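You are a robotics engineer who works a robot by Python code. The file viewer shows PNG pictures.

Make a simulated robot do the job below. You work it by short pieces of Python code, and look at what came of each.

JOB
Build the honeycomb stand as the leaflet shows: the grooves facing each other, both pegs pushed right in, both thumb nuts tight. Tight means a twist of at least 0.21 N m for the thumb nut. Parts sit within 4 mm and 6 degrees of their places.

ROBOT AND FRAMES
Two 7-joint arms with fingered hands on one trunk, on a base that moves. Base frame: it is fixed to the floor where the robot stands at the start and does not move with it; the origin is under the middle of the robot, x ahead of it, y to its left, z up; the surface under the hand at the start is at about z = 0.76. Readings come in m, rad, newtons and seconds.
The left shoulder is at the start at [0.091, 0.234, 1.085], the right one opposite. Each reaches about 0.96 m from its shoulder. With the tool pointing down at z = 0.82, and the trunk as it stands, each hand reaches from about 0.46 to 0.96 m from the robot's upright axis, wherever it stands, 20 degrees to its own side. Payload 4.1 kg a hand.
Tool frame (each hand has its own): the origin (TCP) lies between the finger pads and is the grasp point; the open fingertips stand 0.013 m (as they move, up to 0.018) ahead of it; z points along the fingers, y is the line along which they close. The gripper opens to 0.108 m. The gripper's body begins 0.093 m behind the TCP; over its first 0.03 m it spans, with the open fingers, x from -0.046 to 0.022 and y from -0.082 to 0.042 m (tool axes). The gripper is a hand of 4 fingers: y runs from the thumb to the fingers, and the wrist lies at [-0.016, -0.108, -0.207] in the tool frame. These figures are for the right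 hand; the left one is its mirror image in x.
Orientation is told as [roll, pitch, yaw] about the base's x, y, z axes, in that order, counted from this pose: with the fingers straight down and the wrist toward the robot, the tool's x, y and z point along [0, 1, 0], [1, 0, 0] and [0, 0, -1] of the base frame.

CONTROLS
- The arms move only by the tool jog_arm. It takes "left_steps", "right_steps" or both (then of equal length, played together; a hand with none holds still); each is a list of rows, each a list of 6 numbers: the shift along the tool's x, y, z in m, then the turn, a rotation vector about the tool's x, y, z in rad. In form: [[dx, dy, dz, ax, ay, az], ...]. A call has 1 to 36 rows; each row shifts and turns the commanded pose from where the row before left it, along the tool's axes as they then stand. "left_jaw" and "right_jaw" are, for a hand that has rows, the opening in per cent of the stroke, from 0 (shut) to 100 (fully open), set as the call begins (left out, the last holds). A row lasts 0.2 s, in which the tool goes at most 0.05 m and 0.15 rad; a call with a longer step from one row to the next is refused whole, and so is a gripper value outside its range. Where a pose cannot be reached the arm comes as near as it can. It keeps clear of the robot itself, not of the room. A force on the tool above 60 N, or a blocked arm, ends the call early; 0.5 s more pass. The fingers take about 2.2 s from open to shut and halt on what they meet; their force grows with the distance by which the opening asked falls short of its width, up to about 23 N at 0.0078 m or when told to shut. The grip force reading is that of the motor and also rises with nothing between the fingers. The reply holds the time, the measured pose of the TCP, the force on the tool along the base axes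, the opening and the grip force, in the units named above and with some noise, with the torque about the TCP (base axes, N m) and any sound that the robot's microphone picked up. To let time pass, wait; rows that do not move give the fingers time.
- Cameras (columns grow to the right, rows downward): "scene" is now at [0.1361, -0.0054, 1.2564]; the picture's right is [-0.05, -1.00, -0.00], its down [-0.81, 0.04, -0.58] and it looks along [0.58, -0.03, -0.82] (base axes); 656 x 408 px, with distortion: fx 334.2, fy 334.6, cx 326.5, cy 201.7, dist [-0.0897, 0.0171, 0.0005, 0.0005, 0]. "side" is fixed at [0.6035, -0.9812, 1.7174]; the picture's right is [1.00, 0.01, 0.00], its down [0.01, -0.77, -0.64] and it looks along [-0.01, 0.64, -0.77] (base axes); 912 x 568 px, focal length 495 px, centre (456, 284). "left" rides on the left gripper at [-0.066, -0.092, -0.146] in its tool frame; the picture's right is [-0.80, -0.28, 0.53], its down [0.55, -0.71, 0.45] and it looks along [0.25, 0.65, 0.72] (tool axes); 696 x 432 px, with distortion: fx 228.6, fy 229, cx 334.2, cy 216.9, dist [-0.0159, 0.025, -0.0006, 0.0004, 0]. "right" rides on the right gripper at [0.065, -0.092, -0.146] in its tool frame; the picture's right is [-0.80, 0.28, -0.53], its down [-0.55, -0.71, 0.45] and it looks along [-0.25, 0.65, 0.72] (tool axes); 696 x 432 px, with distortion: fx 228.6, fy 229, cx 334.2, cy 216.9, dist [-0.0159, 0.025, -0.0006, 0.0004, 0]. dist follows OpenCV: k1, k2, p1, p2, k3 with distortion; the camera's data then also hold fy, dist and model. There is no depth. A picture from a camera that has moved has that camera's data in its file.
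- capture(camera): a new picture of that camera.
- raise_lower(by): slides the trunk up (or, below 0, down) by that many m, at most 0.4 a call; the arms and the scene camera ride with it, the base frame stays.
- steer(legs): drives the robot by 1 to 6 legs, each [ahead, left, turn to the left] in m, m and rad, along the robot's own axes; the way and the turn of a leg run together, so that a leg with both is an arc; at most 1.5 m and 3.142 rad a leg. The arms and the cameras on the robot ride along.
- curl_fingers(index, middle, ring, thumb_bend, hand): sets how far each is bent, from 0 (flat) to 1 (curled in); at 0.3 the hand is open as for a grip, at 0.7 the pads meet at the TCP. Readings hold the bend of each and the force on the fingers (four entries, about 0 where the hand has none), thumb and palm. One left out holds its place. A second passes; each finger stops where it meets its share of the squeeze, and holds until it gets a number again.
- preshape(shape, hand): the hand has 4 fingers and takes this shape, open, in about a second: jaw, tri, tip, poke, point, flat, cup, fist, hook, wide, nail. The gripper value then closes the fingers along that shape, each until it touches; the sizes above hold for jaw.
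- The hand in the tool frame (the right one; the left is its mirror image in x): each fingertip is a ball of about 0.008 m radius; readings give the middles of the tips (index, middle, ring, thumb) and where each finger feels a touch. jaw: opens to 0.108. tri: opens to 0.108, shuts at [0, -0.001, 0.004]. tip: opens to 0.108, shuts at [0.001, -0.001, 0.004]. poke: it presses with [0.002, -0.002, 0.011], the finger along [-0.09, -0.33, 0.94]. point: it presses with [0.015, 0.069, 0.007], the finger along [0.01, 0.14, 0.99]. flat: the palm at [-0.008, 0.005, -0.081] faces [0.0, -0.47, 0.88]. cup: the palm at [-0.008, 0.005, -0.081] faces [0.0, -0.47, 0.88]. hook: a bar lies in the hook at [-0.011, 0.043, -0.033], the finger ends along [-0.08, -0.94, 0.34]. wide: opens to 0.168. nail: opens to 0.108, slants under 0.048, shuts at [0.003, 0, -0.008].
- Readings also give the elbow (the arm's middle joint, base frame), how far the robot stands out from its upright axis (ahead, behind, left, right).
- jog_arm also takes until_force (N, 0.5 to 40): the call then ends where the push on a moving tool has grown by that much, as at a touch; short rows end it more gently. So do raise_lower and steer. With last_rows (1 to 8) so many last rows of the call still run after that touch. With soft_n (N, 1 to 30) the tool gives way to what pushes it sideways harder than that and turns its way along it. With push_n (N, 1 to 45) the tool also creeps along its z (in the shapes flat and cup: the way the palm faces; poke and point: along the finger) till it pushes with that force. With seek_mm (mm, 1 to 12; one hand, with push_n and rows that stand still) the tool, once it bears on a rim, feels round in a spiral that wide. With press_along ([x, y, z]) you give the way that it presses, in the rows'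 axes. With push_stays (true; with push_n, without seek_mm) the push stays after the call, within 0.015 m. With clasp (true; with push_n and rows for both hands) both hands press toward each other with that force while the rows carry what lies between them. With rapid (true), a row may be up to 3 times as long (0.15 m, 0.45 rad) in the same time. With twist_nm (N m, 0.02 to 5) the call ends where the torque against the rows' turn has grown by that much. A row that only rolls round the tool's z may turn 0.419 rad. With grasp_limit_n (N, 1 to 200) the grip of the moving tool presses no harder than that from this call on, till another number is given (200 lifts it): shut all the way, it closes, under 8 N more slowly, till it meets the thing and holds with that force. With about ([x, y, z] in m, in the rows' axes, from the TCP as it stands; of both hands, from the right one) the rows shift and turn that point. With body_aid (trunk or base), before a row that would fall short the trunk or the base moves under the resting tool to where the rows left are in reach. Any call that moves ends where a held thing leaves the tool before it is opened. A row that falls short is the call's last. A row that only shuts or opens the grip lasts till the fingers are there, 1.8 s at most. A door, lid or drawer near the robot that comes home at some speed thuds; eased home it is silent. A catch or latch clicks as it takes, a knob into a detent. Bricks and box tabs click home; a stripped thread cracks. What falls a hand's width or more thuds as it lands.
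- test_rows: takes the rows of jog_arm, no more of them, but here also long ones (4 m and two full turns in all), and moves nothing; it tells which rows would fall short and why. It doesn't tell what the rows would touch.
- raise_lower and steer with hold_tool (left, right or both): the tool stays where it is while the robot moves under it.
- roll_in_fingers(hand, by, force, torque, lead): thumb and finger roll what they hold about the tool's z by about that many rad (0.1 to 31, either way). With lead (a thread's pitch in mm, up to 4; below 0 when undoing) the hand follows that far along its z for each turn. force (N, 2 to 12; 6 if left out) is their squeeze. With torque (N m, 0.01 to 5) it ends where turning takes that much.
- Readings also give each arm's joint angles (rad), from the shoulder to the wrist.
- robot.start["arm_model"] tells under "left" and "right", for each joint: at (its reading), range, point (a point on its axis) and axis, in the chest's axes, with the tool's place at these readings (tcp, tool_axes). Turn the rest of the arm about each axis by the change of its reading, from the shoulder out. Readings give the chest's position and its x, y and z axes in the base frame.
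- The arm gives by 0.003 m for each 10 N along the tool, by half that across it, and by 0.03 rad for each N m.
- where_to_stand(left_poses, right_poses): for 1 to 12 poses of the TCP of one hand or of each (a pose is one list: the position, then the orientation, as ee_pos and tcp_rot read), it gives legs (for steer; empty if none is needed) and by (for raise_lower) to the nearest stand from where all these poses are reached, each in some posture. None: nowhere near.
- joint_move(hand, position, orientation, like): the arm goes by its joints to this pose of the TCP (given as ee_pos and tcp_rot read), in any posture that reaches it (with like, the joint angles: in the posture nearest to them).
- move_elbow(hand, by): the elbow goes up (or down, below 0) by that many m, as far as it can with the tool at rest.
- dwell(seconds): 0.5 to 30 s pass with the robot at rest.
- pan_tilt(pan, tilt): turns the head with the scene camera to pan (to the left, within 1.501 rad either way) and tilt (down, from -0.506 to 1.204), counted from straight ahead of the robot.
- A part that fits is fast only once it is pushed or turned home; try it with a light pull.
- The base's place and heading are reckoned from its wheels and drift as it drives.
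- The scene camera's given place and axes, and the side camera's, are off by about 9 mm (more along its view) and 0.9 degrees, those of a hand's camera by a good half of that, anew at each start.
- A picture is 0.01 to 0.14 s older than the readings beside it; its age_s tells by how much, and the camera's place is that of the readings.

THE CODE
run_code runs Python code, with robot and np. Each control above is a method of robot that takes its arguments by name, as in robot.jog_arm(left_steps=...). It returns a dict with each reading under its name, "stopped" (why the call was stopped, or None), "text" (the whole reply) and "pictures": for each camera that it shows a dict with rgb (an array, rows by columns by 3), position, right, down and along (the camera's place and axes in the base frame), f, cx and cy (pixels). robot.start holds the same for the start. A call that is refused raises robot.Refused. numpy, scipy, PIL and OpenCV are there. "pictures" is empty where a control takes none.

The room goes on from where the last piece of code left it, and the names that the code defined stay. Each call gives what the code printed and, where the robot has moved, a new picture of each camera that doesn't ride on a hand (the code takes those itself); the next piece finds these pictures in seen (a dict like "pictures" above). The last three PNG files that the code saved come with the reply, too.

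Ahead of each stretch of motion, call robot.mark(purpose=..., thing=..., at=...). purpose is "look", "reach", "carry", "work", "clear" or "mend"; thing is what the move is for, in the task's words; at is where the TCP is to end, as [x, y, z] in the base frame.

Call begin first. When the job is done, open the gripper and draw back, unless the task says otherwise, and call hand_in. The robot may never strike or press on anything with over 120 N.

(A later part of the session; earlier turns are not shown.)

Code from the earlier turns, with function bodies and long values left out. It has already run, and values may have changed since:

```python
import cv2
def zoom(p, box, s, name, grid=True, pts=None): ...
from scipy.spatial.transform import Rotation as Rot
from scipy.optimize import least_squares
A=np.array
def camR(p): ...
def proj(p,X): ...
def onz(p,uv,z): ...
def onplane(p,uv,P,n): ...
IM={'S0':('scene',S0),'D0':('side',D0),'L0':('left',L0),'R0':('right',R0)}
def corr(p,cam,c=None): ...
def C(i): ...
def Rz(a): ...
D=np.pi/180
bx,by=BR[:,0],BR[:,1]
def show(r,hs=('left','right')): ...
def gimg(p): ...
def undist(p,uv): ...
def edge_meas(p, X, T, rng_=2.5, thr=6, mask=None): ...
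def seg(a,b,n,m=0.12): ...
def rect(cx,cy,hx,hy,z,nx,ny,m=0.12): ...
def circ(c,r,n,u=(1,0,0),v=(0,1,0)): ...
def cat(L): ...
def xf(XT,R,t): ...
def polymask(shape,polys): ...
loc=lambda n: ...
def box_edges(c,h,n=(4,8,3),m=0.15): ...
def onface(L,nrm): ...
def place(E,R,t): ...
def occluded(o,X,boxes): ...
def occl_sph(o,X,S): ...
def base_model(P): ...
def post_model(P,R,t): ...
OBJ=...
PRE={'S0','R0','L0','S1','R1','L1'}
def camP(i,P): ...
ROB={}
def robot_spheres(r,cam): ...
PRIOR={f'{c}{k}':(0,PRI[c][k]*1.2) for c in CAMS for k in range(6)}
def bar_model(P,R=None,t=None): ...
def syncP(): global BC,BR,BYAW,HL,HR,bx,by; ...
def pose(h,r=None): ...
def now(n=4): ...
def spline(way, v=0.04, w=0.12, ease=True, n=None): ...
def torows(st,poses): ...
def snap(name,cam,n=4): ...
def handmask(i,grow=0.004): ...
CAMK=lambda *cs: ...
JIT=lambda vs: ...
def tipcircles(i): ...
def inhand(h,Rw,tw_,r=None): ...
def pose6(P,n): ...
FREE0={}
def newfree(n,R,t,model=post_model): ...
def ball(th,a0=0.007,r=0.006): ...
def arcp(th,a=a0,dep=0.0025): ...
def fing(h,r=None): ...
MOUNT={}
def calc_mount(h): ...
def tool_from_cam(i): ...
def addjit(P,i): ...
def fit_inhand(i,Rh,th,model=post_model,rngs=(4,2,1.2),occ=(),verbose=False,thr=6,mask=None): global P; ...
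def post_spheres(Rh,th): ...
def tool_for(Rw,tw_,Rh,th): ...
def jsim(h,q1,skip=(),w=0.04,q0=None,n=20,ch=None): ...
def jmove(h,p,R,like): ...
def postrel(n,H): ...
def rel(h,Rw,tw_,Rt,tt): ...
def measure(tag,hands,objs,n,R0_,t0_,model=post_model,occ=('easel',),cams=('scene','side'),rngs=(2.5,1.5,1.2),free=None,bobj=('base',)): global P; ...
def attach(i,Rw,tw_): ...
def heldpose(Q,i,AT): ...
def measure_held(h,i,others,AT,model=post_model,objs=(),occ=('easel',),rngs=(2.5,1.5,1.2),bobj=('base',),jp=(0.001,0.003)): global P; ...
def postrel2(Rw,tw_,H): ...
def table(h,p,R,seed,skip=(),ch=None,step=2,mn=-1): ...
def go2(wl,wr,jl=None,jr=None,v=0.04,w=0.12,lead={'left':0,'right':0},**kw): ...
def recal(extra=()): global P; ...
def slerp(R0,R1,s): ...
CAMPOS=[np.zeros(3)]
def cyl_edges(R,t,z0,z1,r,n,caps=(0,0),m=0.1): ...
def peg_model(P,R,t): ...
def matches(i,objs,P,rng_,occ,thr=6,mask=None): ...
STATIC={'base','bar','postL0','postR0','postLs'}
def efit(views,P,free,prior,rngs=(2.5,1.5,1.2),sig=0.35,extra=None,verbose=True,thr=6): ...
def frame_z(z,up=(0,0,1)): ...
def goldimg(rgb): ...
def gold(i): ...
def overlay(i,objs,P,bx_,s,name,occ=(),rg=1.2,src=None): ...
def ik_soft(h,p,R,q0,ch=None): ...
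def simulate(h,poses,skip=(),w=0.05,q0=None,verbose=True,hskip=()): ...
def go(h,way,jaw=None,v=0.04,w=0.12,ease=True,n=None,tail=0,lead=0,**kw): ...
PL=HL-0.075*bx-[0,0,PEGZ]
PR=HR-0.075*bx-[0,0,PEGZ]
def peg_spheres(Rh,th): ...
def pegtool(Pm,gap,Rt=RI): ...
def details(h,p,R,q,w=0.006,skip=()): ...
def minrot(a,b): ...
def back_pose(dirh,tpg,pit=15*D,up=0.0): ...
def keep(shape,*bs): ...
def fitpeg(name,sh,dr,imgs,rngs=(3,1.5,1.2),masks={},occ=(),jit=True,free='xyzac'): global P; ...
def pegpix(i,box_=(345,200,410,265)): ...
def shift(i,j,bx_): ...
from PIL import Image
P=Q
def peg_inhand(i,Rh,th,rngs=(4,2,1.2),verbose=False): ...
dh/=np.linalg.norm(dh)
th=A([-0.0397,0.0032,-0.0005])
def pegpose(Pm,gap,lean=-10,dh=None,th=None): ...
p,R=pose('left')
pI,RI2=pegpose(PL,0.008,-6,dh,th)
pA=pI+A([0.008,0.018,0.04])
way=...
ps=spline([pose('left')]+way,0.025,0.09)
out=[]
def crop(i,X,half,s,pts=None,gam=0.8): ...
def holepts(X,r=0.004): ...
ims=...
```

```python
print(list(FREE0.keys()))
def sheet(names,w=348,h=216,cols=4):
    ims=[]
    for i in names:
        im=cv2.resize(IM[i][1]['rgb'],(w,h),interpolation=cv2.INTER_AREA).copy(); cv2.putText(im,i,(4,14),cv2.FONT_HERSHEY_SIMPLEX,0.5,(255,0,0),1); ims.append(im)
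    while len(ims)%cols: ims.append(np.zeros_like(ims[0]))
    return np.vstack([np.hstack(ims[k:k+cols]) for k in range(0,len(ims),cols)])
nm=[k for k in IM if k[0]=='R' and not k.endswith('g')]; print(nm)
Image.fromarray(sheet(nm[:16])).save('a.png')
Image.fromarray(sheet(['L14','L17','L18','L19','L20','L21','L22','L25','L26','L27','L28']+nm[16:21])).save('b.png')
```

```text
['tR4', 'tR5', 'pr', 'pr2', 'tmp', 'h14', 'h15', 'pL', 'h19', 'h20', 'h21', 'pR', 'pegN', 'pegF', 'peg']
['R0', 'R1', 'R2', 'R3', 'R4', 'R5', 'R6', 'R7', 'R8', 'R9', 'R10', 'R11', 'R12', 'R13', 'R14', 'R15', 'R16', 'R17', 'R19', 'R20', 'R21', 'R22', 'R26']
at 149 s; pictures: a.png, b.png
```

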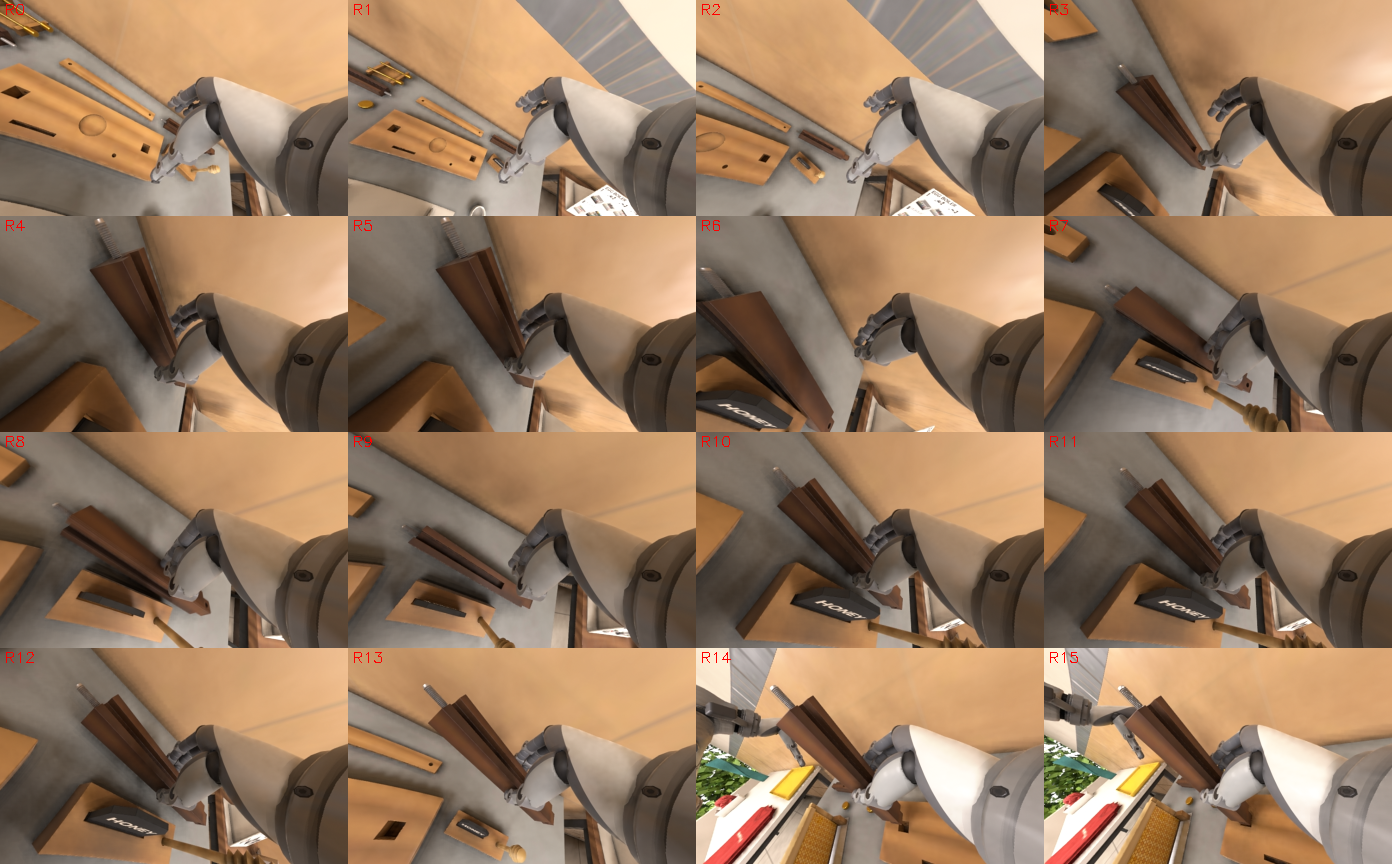

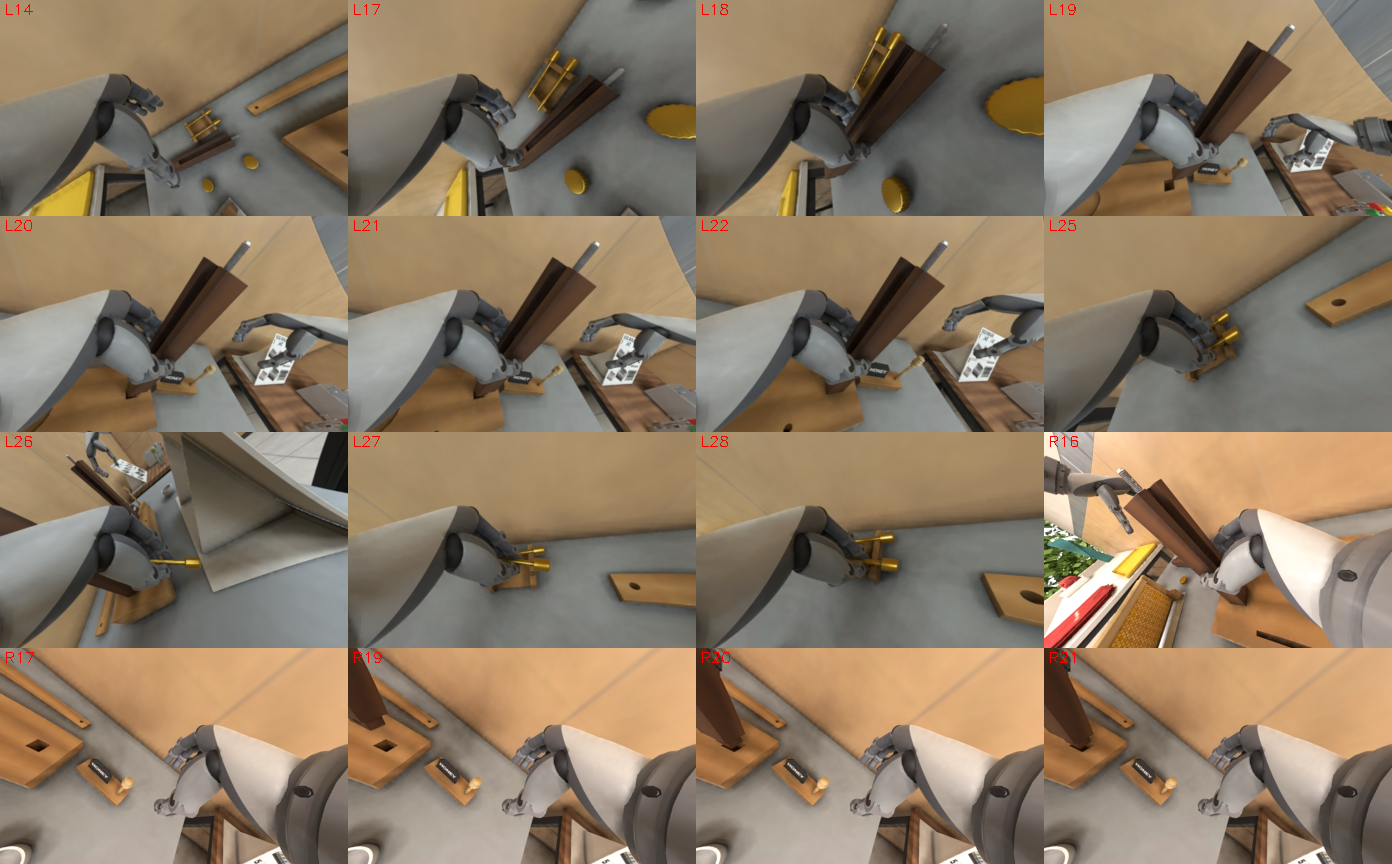

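```python
def zg(i,box_,s,name,gam=0.6,pts=None,gain=None):
    g=IM[i][1]['rgb'].astype(np.float32); x0,y0,x1,y1=box_; m=gain or np.percentile(g[y0:y1,x0:x1],98)
    zoom(np.clip((g/m)**gam*255,0,255).astype(np.uint8),box_,s,name,pts=pts)
zg('R8',(355,305,435,375),13,'a.png'); zg('R7',(360,295,440,365),13,'b.png')
print(pose6(P,'pr'))
```

```text
(array([[ 0.0008, -0.963 ,  0.2696],
       [-0.0022,  0.2696,  0.963 ],
       [-1.    , -0.0013, -0.0019]]), array([ 0.626 , -0.7053,  0.7786]))
at 149 s; pictures: a.png, b.png
```

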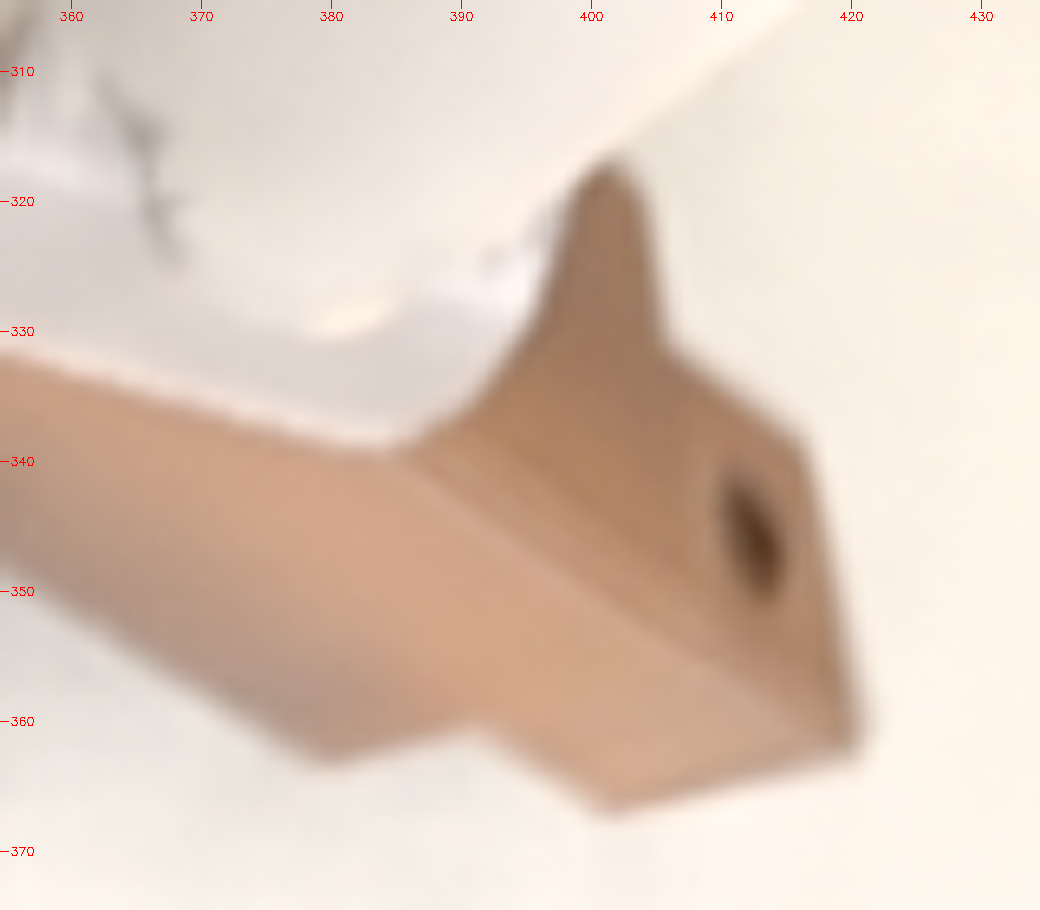

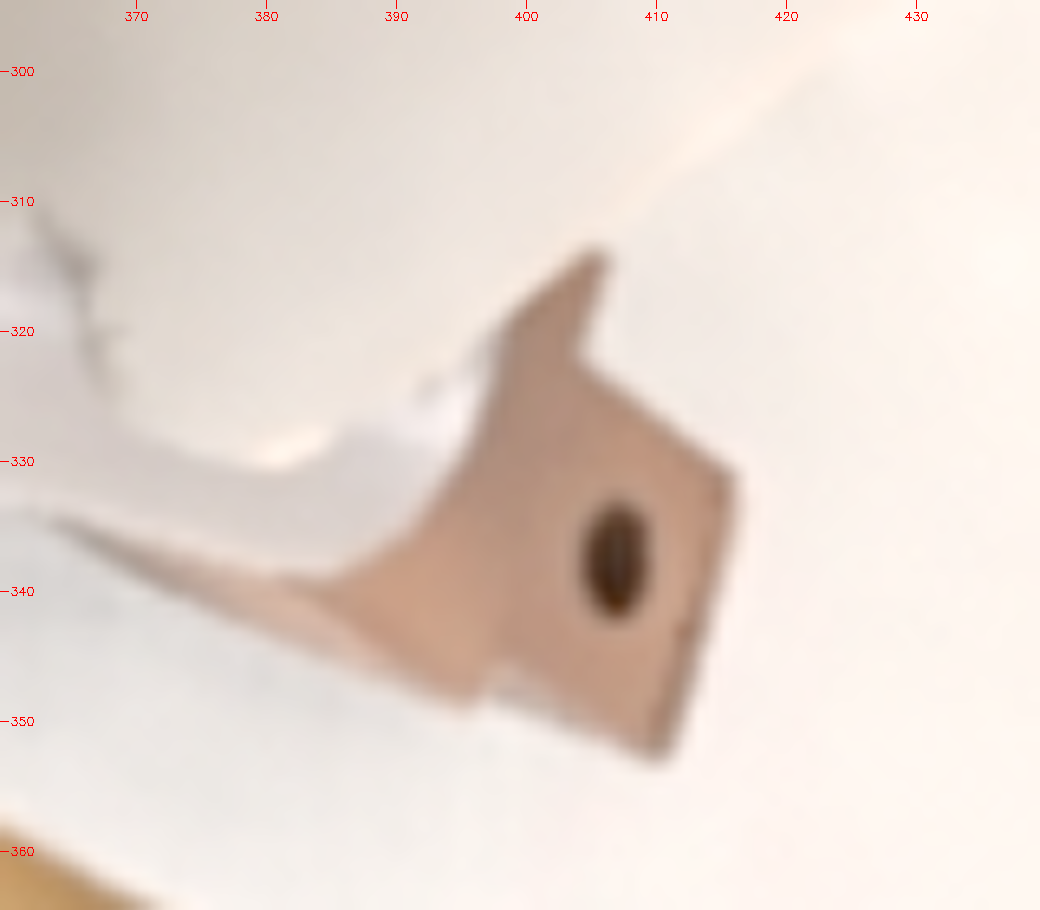

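```python
Rw,tw_=pose6(P,'pr'); q=C('R7'); CAMPOS[0]=q['position']
X=post_model(P,Rw,tw_)[0][:,:3]
zg('R7',(360,295,440,365),13,'b.png',pts=proj(q,X))
n_=Rw[:,0]; o=tw_-n_*0.012
for nm,uv in dict(c=(406.9,337.6),t=(407,333),b=(407,342.2),l=(404.3,337.4),r=(409.5,337.6),c1=(416.4,330.7),c2=(410.8,353.5)).items():
    print(nm,np.round(Rw.T@(onplane(q,uv,o,n_)-tw_)*1e3,1))
o=tw_-n_*0.018
for uv in ((406.5,313.6),(396.2,349.4)): print(np.round(Rw.T@(onplane(q,uv,o,n_)-tw_)*1e3,1))
```

```text
c [-12.    1.5 -16.5]
t [-12.   -2.5 -14.6]
b [-12.    5.4 -18.7]
l [-12.    3.  -12.5]
r [-12.   -0.1 -20.5]
c1 [-12.  -10.9 -28.2]
c2 [-12.   12.8 -29.4]
[-18.  -17.1   2.4]
[-18.   18.7   1.2]
at 149 s; pictures: b.png
```

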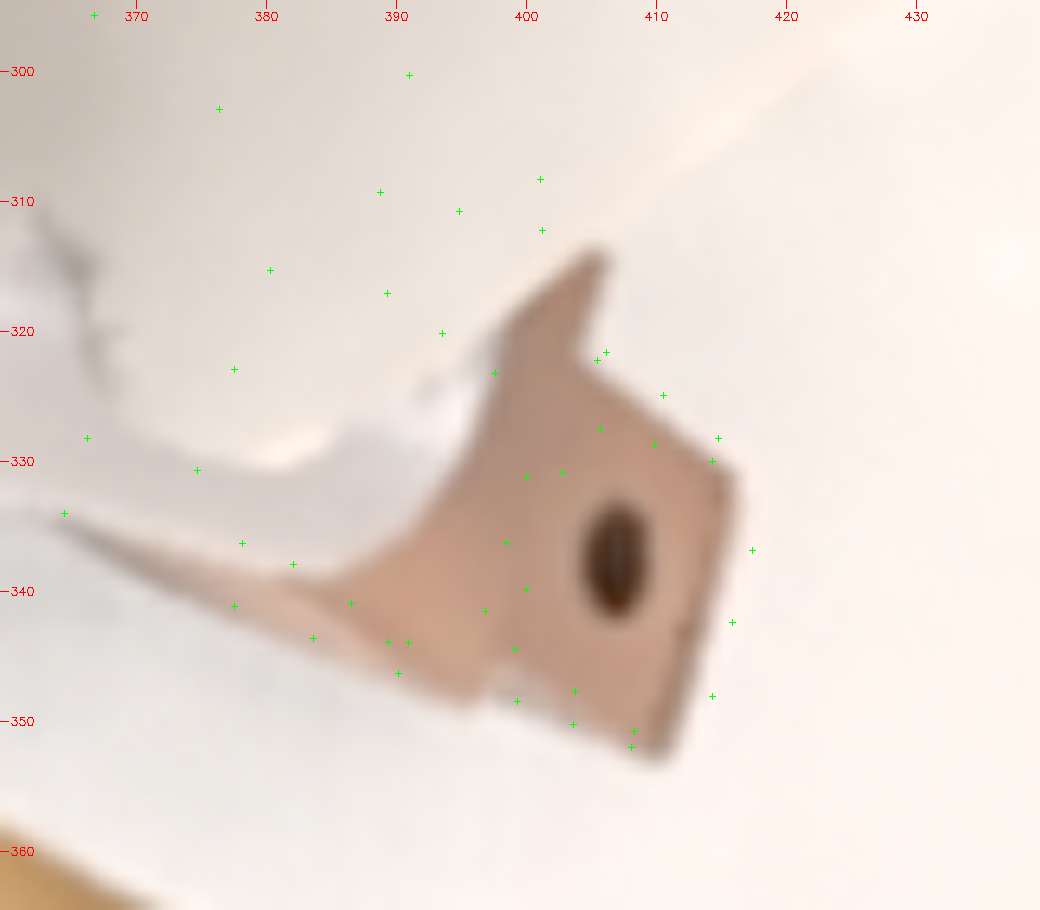

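```python
HZ=0.0175
def basepose(Q=None):
    Q=Q or P; return Rz(Q['byaw']),A([Q['bx'],Q['by'],Q['bz']])
def holeW(s):
    R,t=basepose(); return t+R@[-P['bhx'],s*0.16,-HZ]
def lmask(i):
    m=np.zeros(IM[i][1]['rgb'].shape[:2],np.uint8); cv2.fillPoly(m,[A([(0,0),(318,0),(318,258),(342,258),(348,285),(348,432),(0,432)],np.int32)],1); return m>0
def peg_vs_hole(tag,s,th,dh,cams='LD',posts=('postLs','pR'),base_free=False,showpic=True,rngs=(3,1.5,1.2)):
    global P
    L='L'+tag; V={}
    for c in cams:
        i=c+tag; V[i]=(['base']+list(posts),['easel'],handmask(i) if c in 'LR' else None)
    jk=[f'j{i}_{k}' for i in V for k in range(6) if f'j{i}_{k}' in P]
    pr=dict(PRIOR); pr.update({k:(0,0.0008 if int(k[-1])<3 else 0.003) for k in jk})
    bk=['bx','by','byaw'] if base_free else []
    if base_free: pr.update({k:(P[k],0.01) for k in bk})
    P=efit(V,P,jk+bk,pr,rngs=(2.5,1.5,1.2)); print('jit',{i:np.round([P.get(f'j{i}_{k}',0)*1e3 for k in range(6)],1).tolist() for i in V if i[0]!='D'})
    p,R=tool_from_cam(L)
    ks=newfree('peg',frame_z(R@dh),p+R@th,peg_model); V={}
    for k in 'xyz': PRIOR['peg_'+k]=(PRIOR['peg_'+k][0],0.003)
    for k in 'abc': PRIOR['peg_'+k]=(0,0.04)
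    for c in cams:
        i=c+tag; g=gold(i)
        if c=='L': ROB.pop(g,None)
        V[g]=(['peg'],['easel','base'],lmask(i) if c=='L' else (handmask(i) if c=='R' else None))
    P=efit(V,P,ks,PRIOR,rngs=rngs); Rw,sh=pose6(P,'peg'); d=Rw[:,2]; Rb,tb=basepose(); tip=sh+d*P['gl']
    print('tip - hole (base axes, mm)',np.round(Rb.T@(tip-holeW(s))*1e3,1),'dir',np.round(Rb.T@d,3),' in hand: sh',np.round(R.T@(sh-p)*1e3,1),'dir',np.round(R.T@d,3),'tip',np.round(R.T@(tip-p)*1e3,1))
    if showpic:
        ims=[]
        for c in cams:
            i=c+tag; q=C(i); CAMPOS[0]=q['position']; X=peg_model(P,Rw,sh)[0][:,:3]
            ims.append(crop(i,sh+d*(0.015 if c=='L' else 0.045),60 if c in 'LR' else 30,6 if c in 'LR' else 12,np.r_[X,holepts(holeW(s))[:8]]))
        Image.fromarray(np.hstack(ims)).save('a.png')
    return sh,d
sh,d=peg_vs_hole('44',1,th,dh)
overlay('L44',['base','postLs','pR'],P,(100,0,420,432),3,'b.png',occ=('easel',))
q=C('L44'); print('gusset foot',onz(q,(377,249.5),0.765),onz(q,(564,167),0.765))
```

```text
{'L44': (80, 0.17), 'D44': (182, 0.12)}

jit {'L44': [0.1, -0.7, 2.5, 8.3, 1.4, -0.4]}
{'L44g': (26, 0.12), 'D44g': (24, 0.39)}
peg_x=0.3960(0.2) peg_y=-0.0847(0.2) peg_z=0.8379(0.2) peg_a=-0.0039(39.9) peg_b=0.0540(5.4) peg_c=-0.0383(4.6)
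tip - hole (base axes, mm) [ 2.2 13.8 38.7] dir [ 0.998 -0.038 -0.058]  in hand: sh [-40.8   5.1  -1.8] dir [ 1.     0.018 -0.015] tip [58.1  6.8 -3.3]
gusset foot [ 0.4062 -0.1146  0.765 ] [ 0.2355 -0.1053  0.765 ]
at 149 s; pictures: a.png, b.png
```

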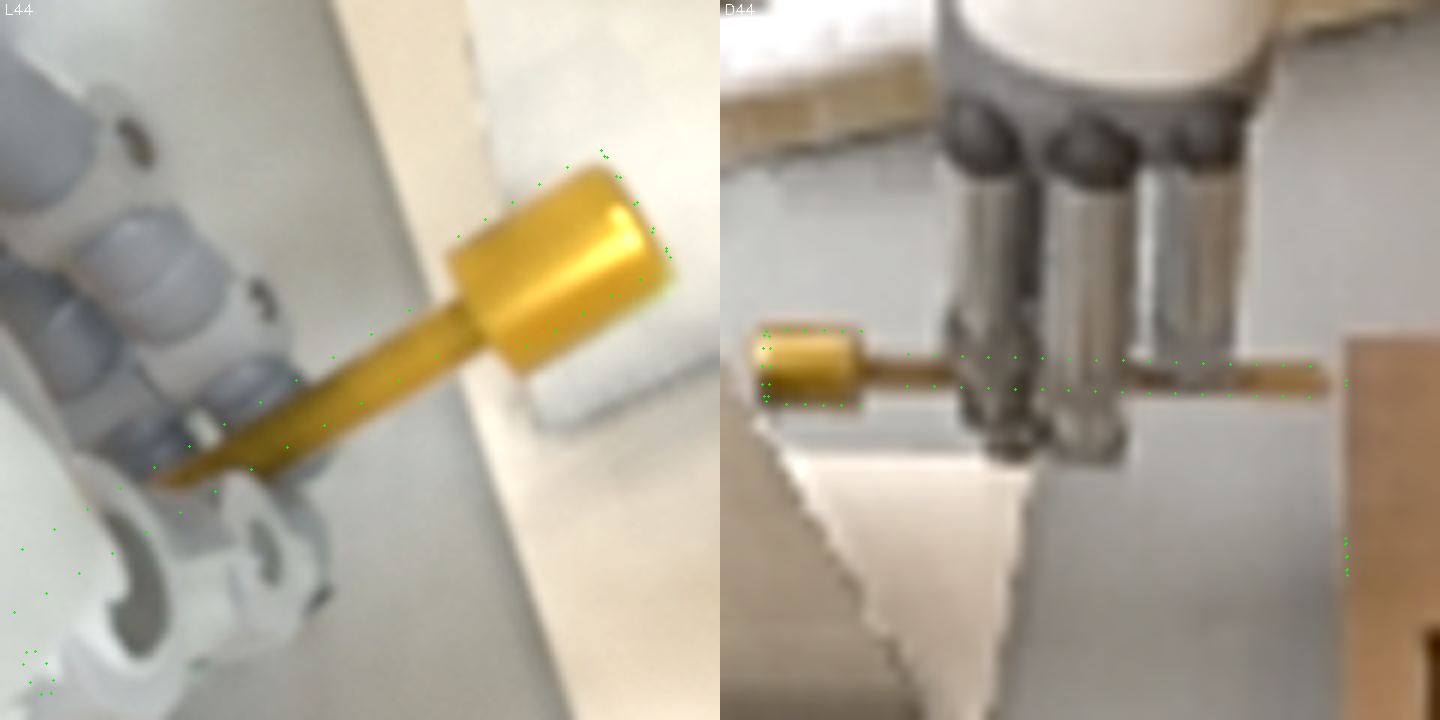

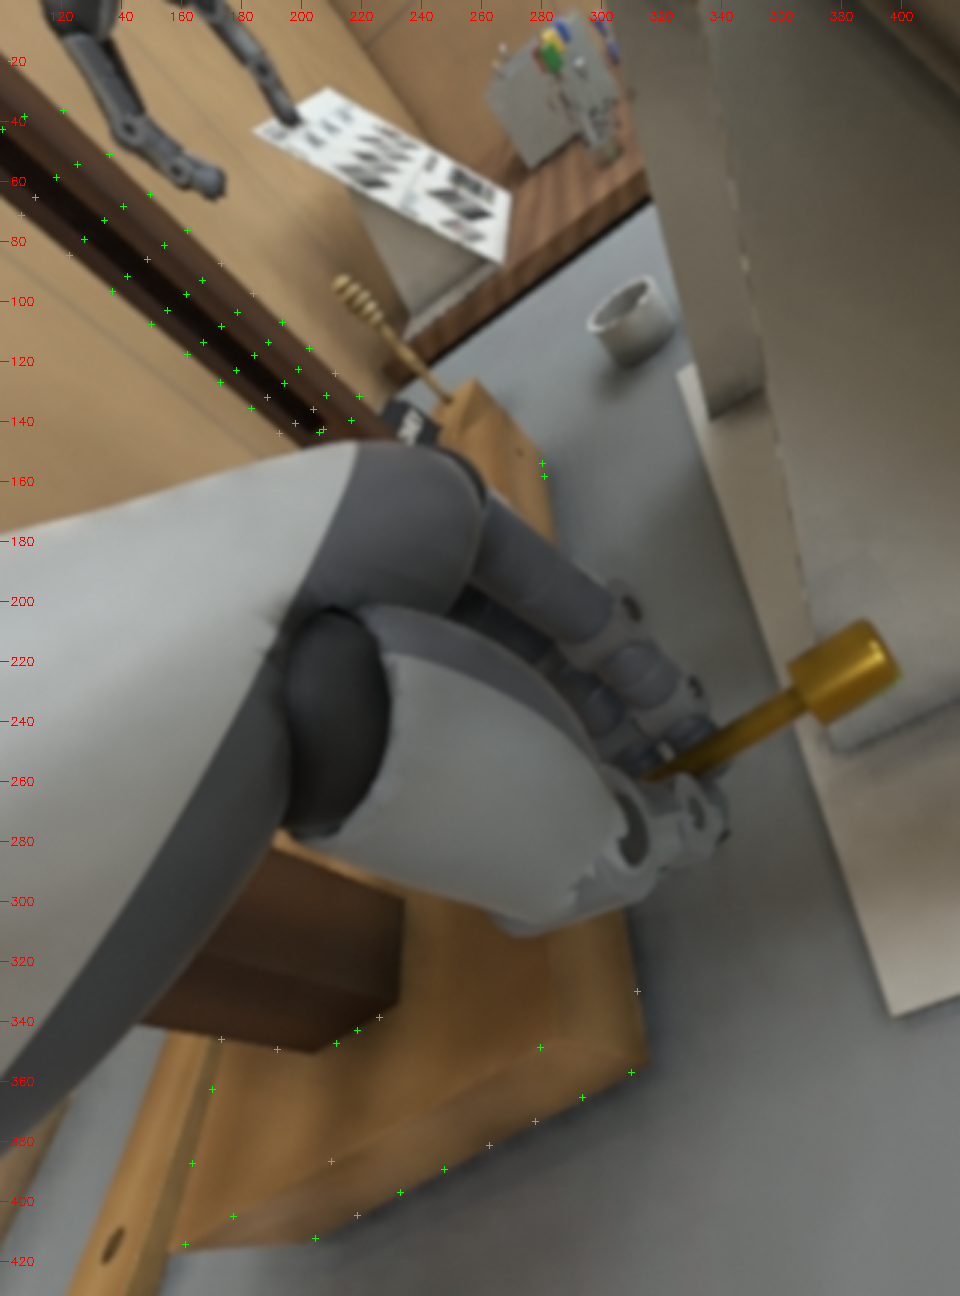

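```python
from scipy.ndimage import map_coordinates, gaussian_filter1d
GL,GR,GHL,GHR=0.098,0.0031,0.0235,0.008
def _prof(img,uv,n,half,step=0.1,t=None,wid=1.0):
    s=np.arange(-half,half+1e-9,step); t=A([-n[1],n[0]]); v=0
    for o in (-wid,0,wid): v=v+map_coordinates(img,[uv[1]+s*n[1]+o*t[1],uv[0]+s*n[0]+o*t[0]],order=3,mode='nearest',prefilter=True)
    return s,v/3
def _edge(s,v,s0,sg,rng):
    g=np.gradient(gaussian_filter1d(v,3),s)*sg; m=np.abs(s-s0)<=rng; k=np.argmax(np.where(m,g,-1e9))
    if not m[max(k-1,0)] or not m[min(k+1,len(s)-1)] or g[k]<3: return None,0
    lo=k; hi=k
    while lo>0 and g[lo-1]>0.5*g[k] and g[lo-1]<=g[lo]+1e-9: lo-=1
    while hi<len(s)-1 and g[hi+1]>0.5*g[k] and g[hi+1]<=g[hi]+1e-9: hi+=1
    w=g[lo:hi+1]-0.5*g[k]; return (s[lo:hi+1]*w).sum()/w.sum(),g[k]
def peg_obs(i,sh,d,st,rng=3,ends=('head',)):
    q=C(i); x0,y0=np.maximum(proj(q,sh)[0].astype(int)-150,0); img=IM[i][1]['rgb'][y0:y0+300,x0:x0+300,2].astype(float); o=A([x0,y0]); obs=[]; wd=[]
    for z in st:
        r_=GHR if z<0 else GR; X=sh+d*z; v=q['position']-X; u=np.cross(d,v); u/=np.linalg.norm(u)
        c,c2,e=proj(q,A([X,X+d*0.001,X+u*r_])); t=(c2-c)/np.linalg.norm(c2-c); n=A([-t[1],t[0]]); h=abs((e-c)@n)
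        s,pv=_prof(img,c-o,n,h+rng+3); a,ga=_edge(s,pv,-h,-1,rng); b,gb=_edge(s,pv,h,1,rng)
        if a is None or b is None or b<a: continue
        obs.append(('c',z,c+n*(a+b)/2,n)); wd.append((round(z*1e3),round((b-a)/2/h*r_*1e3,2)))
    for en in ends:
        z,sg=(-GHL,-1) if en=='head' else (GL,1); X=sh+d*z; v=q['position']-X; vp=v-d*(v@d); vp/=np.linalg.norm(vp)
        r_=GHR if en=='head' else 0.001; cand=[X+vp*r_,X-vp*r_]; c,c2=proj(q,A([X,X+d*0.001*sg])); t=(c2-c)/np.linalg.norm(c2-c)
        k=int(np.argmax([(proj(q,x)[0]-c)@t for x in cand])); c=proj(q,cand[k])[0]; s,pv=_prof(img,c-o,t,rng+4,wid=0.5); a,ga=_edge(s,pv,0,1,rng+1)
        if a is not None: obs.append(('e',z,c+t*a,t,(1-2*k)*r_))
    return obs,wd
def peg_fit(views,sh,d,ps=0.003,pd=0.04,verbose=True,rngs=(4,2,1.5),extra=None):
    sh0,d0=A(sh,float),A(d,float); Rf=frame_z(d0); x=np.zeros(5)
    def get(x): dd=d0+Rf[:,0]*x[3]+Rf[:,1]*x[4]; return sh0+x[:3],dd/np.linalg.norm(dd)
    for rg in rngs:
        O={i:peg_obs(i,*get(x),st,rg if i[0] in 'LR' else min(rg,2),en) for i,(st,en) in views.items()}; Cs={i:C(i) for i in views}
        def res(x,per=False):
            s_,d_=get(x); r=[]
            for i in views:
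                q=Cs[i]; rr=[]
                for ob in O[i][0]:
                    X=s_+d_*ob[1]
                    if ob[0]=='e': v=q['position']-X; vp=v-d_*(v@d_); X=X+vp/np.linalg.norm(vp)*ob[4]
                    rr.append((proj(q,X)[0]-ob[2])@ob[3]/(0.2 if ob[0]=='c' else 0.35))
                r.append(A(rr))
            if per: return r
            return np.concatenate(r+[x[:3]/ps,x[3:]/pd]+([A(extra(s_,d_))] if extra else []))
        s=least_squares(res,x,loss='soft_l1',x_scale=0.001); x=s.x
    if verbose:
        for i,r in zip(views,res(x,True)): print(' ',i,'res px',np.round(r*0.2,2).tolist(),'radii',O[i][1])
    return get(x)
def peg_report(i,s,sh,d,cams=None):
    Rb,tb=basepose(); tip=sh+d*GL; p,R=tool_from_cam(i); q=C(i); t_,Q_=MOUNT[IM[i][0]]
    print('tip - hole (base axes, mm)',np.round(Rb.T@(tip-holeW(s))*1e3,1),'dir',np.round(Rb.T@d,3),' in hand: sh',np.round(R.T@(sh-p)*1e3,1),'dir',np.round(R.T@d,3),'tip',np.round(R.T@(tip-p)*1e3,1))
    if cams:
        ims=[]
        for j in cams:
            c=j[0]; q=C(j); CAMPOS[0]=q['position']; Q=dict(P,gl=GL,gr=GR,ghl=GHL,ghr=GHR); X=peg_model(Q,frame_z(d),sh)[0][:,:3]
            ims.append(crop(j,sh+d*(0.015 if c=='L' else 0.045),60 if c in 'LR' else 30,6 if c in 'LR' else 12,np.r_[X,holepts(holeW(s))[:8]]))
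        Image.fromarray(np.hstack(ims)).save('a.png')
stL=[-0.019,-0.015,-0.011,-0.007,0.005,0.009,0.013,0.017,0.021,0.025,0.029]
stD=[-0.018,-0.013,-0.008,0.005,0.009,0.013,0.078,0.082,0.086,0.090]
p,R=tool_from_cam('L44')
sh,d=peg_fit({'L44':(stL,('head',)),'D44':(stD,('head','tip'))},p+R@th,R@dh); peg_report('L44',1,sh,d,['L44','D44'])
```

```text
L44 res px [-0.19, -0.01, 0.06, -0.01, 0.18, 0.03, 0.14, -0.01, 0.06, -0.18, -0.09, 0.09] radii [(-19, np.float64(8.63)), (-15, np.float64(8.7)), (-11, np.float64(8.8)), (-7, np.float64(8.88)), (5, np.float64(3.54)), (9, np.float64(3.63)), (13, np.float64(3.66)), (17, np.float64(3.74)), (21, np.float64(3.7)), (25, np.float64(3.73)), (29, np.float64(3.73))]
  D44 res px [0.23, 0.25, 0.19, -0.39, -0.35, -0.38, 0.01, 0.01, 0.03, 0.03, -0.14, 0.8] radii [(-18, np.float64(9.01)), (-13, np.float64(9.09)), (-8, np.float64(9.08)), (5, np.float64(3.48)), (9, np.float64(3.46)), (13, np.float64(3.22)), (78, np.float64(3.58)), (82, np.float64(3.7)), (86, np.float64(3.82)), (90, np.float64(3.9))]
tip - hole (base axes, mm) [ 1.8 15.  37.9] dir [ 0.998 -0.039 -0.051]  in hand: sh [-40.2   3.6  -0.5] dir [ 1.     0.02  -0.022] tip [57.8  5.5 -2.6]
at 149 s; pictures: a.png
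```

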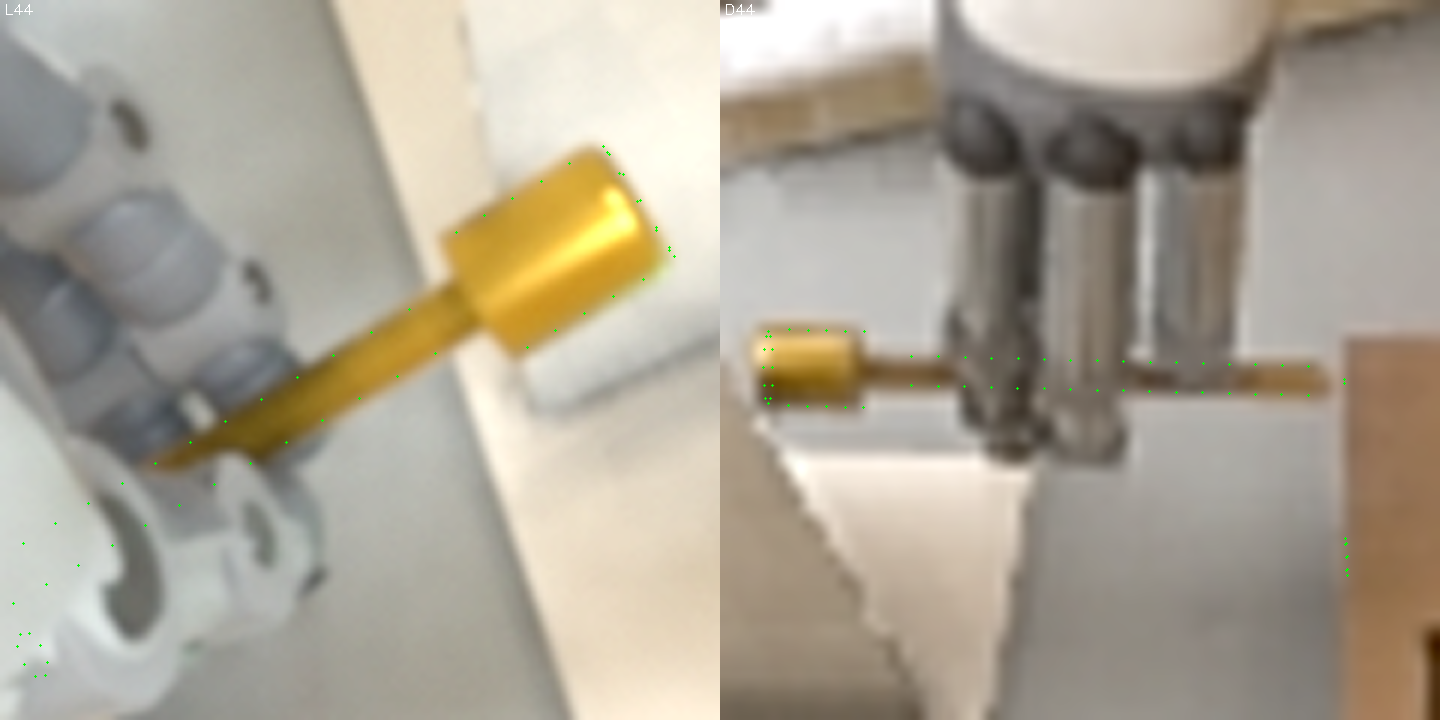

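```python
GL,GR,GHL,GHR=0.100,0.0037,0.022,0.0089
LPOLY=A([(0,205),(218,144),(245,146),(264,160),(263,168),(305,192),(316,202),(338,228),(344,250),(346,280),(318,302),(272,315),(262,307),(200,285),(150,345),(40,432),(0,432)],np.int32)
def tmask(i,extra=()):
    m=np.zeros(IM[i][1]['rgb'].shape[:2],np.uint8); cv2.fillPoly(m,[LPOLY],1)
    for e in extra: cv2.fillPoly(m,[A(e,np.int32)],1)
    return cv2.dilate(m,np.ones((3,3),np.uint8))>0
def tool_j(i):
    cam,p_=IM[i]; q0=corr(p_,cam,A([P[f'{cam}{k}'] for k in range(6)])); q1=camP(i,P); Q=camR(q1)@camR(q0).T; p,R=tool_from_cam(i)
    return q1['position']+Q@(p-q0['position']),Q@R
def base_dense(P):
    E=[box_edges([0,0,-P['bth']/2],[P['bhx'],P['bhy'],P['bth']/2],(20,60,5),0.04)]
    E0,b=base_model(P); R=Rz(P['byaw']); t=A([P['bx'],P['by'],P['bz']]); n0=len(box_edges([0,0,0],[1,1,1],(8,20,0)))
    return np.r_[place(np.concatenate(E),R,t),E0[n0:]],b
OBJ['based']=base_dense; STATIC.add('based')
def post_dense(sg,nm):
    def f(P):
        R0,t0=basepose(P); t=t0+R0@[P['hx']+P[nm+'dx'],sg*0.16+P[nm+'dy'],0]; R=R0@Rot.from_rotvec([P[nm+'da'],P[nm+'db'],P[nm+'dc']]).as_matrix()@(Rz(np.pi) if sg>0 else np.eye(3))
        E=box_edges([0,0,0.125],[0.018,0.018,0.125],(6,6,50),0.02); E=E[~((E[:,2]>0.2499)&(E[:,1]>0.0179)&(np.abs(E[:,0])<0.009))]
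        G=onface([seg([s*P['gw'],0.018,P['g0']],[s*P['gw'],0.018,0.25],14,0.06) for s in(-1,1)],[0,1,0])
        return place(np.r_[E,G],R,t),[(t+R@[0,0,0.125],A([0.018,0.018,0.125]),R)]
    for k in ('dx','dy'): P.setdefault(nm+k,0.); PRIOR[nm+k]=(0,0.0004)
    for k in ('da','db','dc'): P.setdefault(nm+k,0.); PRIOR[nm+k]=(0,0.004)
    OBJ[nm]=f; STATIC.add(nm)
post_dense(1,'PoL'); post_dense(-1,'PoR')
def campose(i,objs=('based','PoL','PoR'),mask=None,sp=0.0015,sr=0.005,free=(),rngs=(3,1.5,1.2),thr=4):
    global P
    rb=ROB.pop(i); jk=[f'j{i}_{k}' for k in range(6)]; pr=dict(PRIOR); pr.update({k:(0,sp if int(k[-1])<3 else sr) for k in jk})
    try: P=efit({i:(list(objs),['easel','gus1','gus2'],tmask(i) if mask is None else mask)},P,jk+list(free),pr,rngs=rngs,thr=thr)
    finally: ROB[i]=rb
    p,R=tool_j(i); p0,R0=tool_from_cam(i); print(i,'jit',np.round([P[k]*1e3 for k in jk],1),'tool shift',np.round((p-p0)*1e3,1),np.round(Rot.from_matrix(R@R0.T).as_rotvec()/D,2))
def ovl(i,objs,box_,s,name,mask=None,gam=0.7,thr=4):
    rb=ROB.pop(i,None) if i[0] in 'LR' else None
    idx,uv,n,w=matches(i,objs,P,1.2,['easel','gus1','gus2'],thr,mask)
    if rb is not None: ROB[i]=rb
    X=np.concatenate([OBJ[k](P)[0][:,:3] for k in objs]); zg(i,box_,s,name,gam=gam,pts=proj(C(i),X[idx]))
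campose('L44'); ovl('L44',['based','PoL','PoR'],(130,270,340,432),6,'b.png',tmask('L44')); ovl('L44',['based','PoL','PoR'],(30,0,310,200),5,'c.png',tmask('L44'))
p,R=tool_j('L44')
sh,d=peg_fit({'L44':(stL,('head',)),'D44':(stD,('head','tip'))},p+R@th,R@dh); peg_report('L44',1,sh,d,['L44','D44']); print('jit-corrected in hand',R.T@(sh-p),R.T@d)
```

```text
{'L44': (265, 0.18)}

L44 jit [ 0.3 -0.5  3.   7.6  1.1  1.1] tool shift [-0.5 -3.5 -1.4] [-0.32  0.08 -0.29]
  L44 res px [-0.22, -0.03, 0.11, 0.03, 0.22, -0.04, 0.05, -0.02, 0.01, 0.07, -0.25, 0.09] radii [(-19, np.float64(8.54)), (-15, np.float64(8.66)), (-11, np.float64(8.78)), (-7, np.float64(8.89)), (5, np.float64(3.55)), (9, np.float64(3.6)), (13, np.float64(3.69)), (17, np.float64(3.74)), (21, np.float64(3.67)), (25, np.float64(3.86)), (29, np.float64(3.74))]
  D44 res px [0.23, 0.26, 0.24, -0.36, -0.35, -0.32, 0.0, 0.01, 0.02, 0.04, -0.14, 0.93] radii [(-18, np.float64(9.01)), (-13, np.float64(9.05)), (-8, np.float64(9.11)), (5, np.float64(3.51)), (9, np.float64(3.48)), (13, np.float64(3.35)), (78, np.float64(3.57)), (82, np.float64(3.63)), (86, np.float64(3.78)), (90, np.float64(3.92))]
tip - hole (base axes, mm) [ 2.3 15.1 37.8] dir [ 0.998 -0.037 -0.051]  in hand: sh [-41.6   3.5  -0.4] dir [ 1.     0.019 -0.021] tip [58.3  5.4 -2.5]
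jit-corrected in hand [-0.0411  0.0005 -0.0021] [ 0.9996  0.0136 -0.0234]
at 149 s; pictures: b.png, c.png, a.png
```

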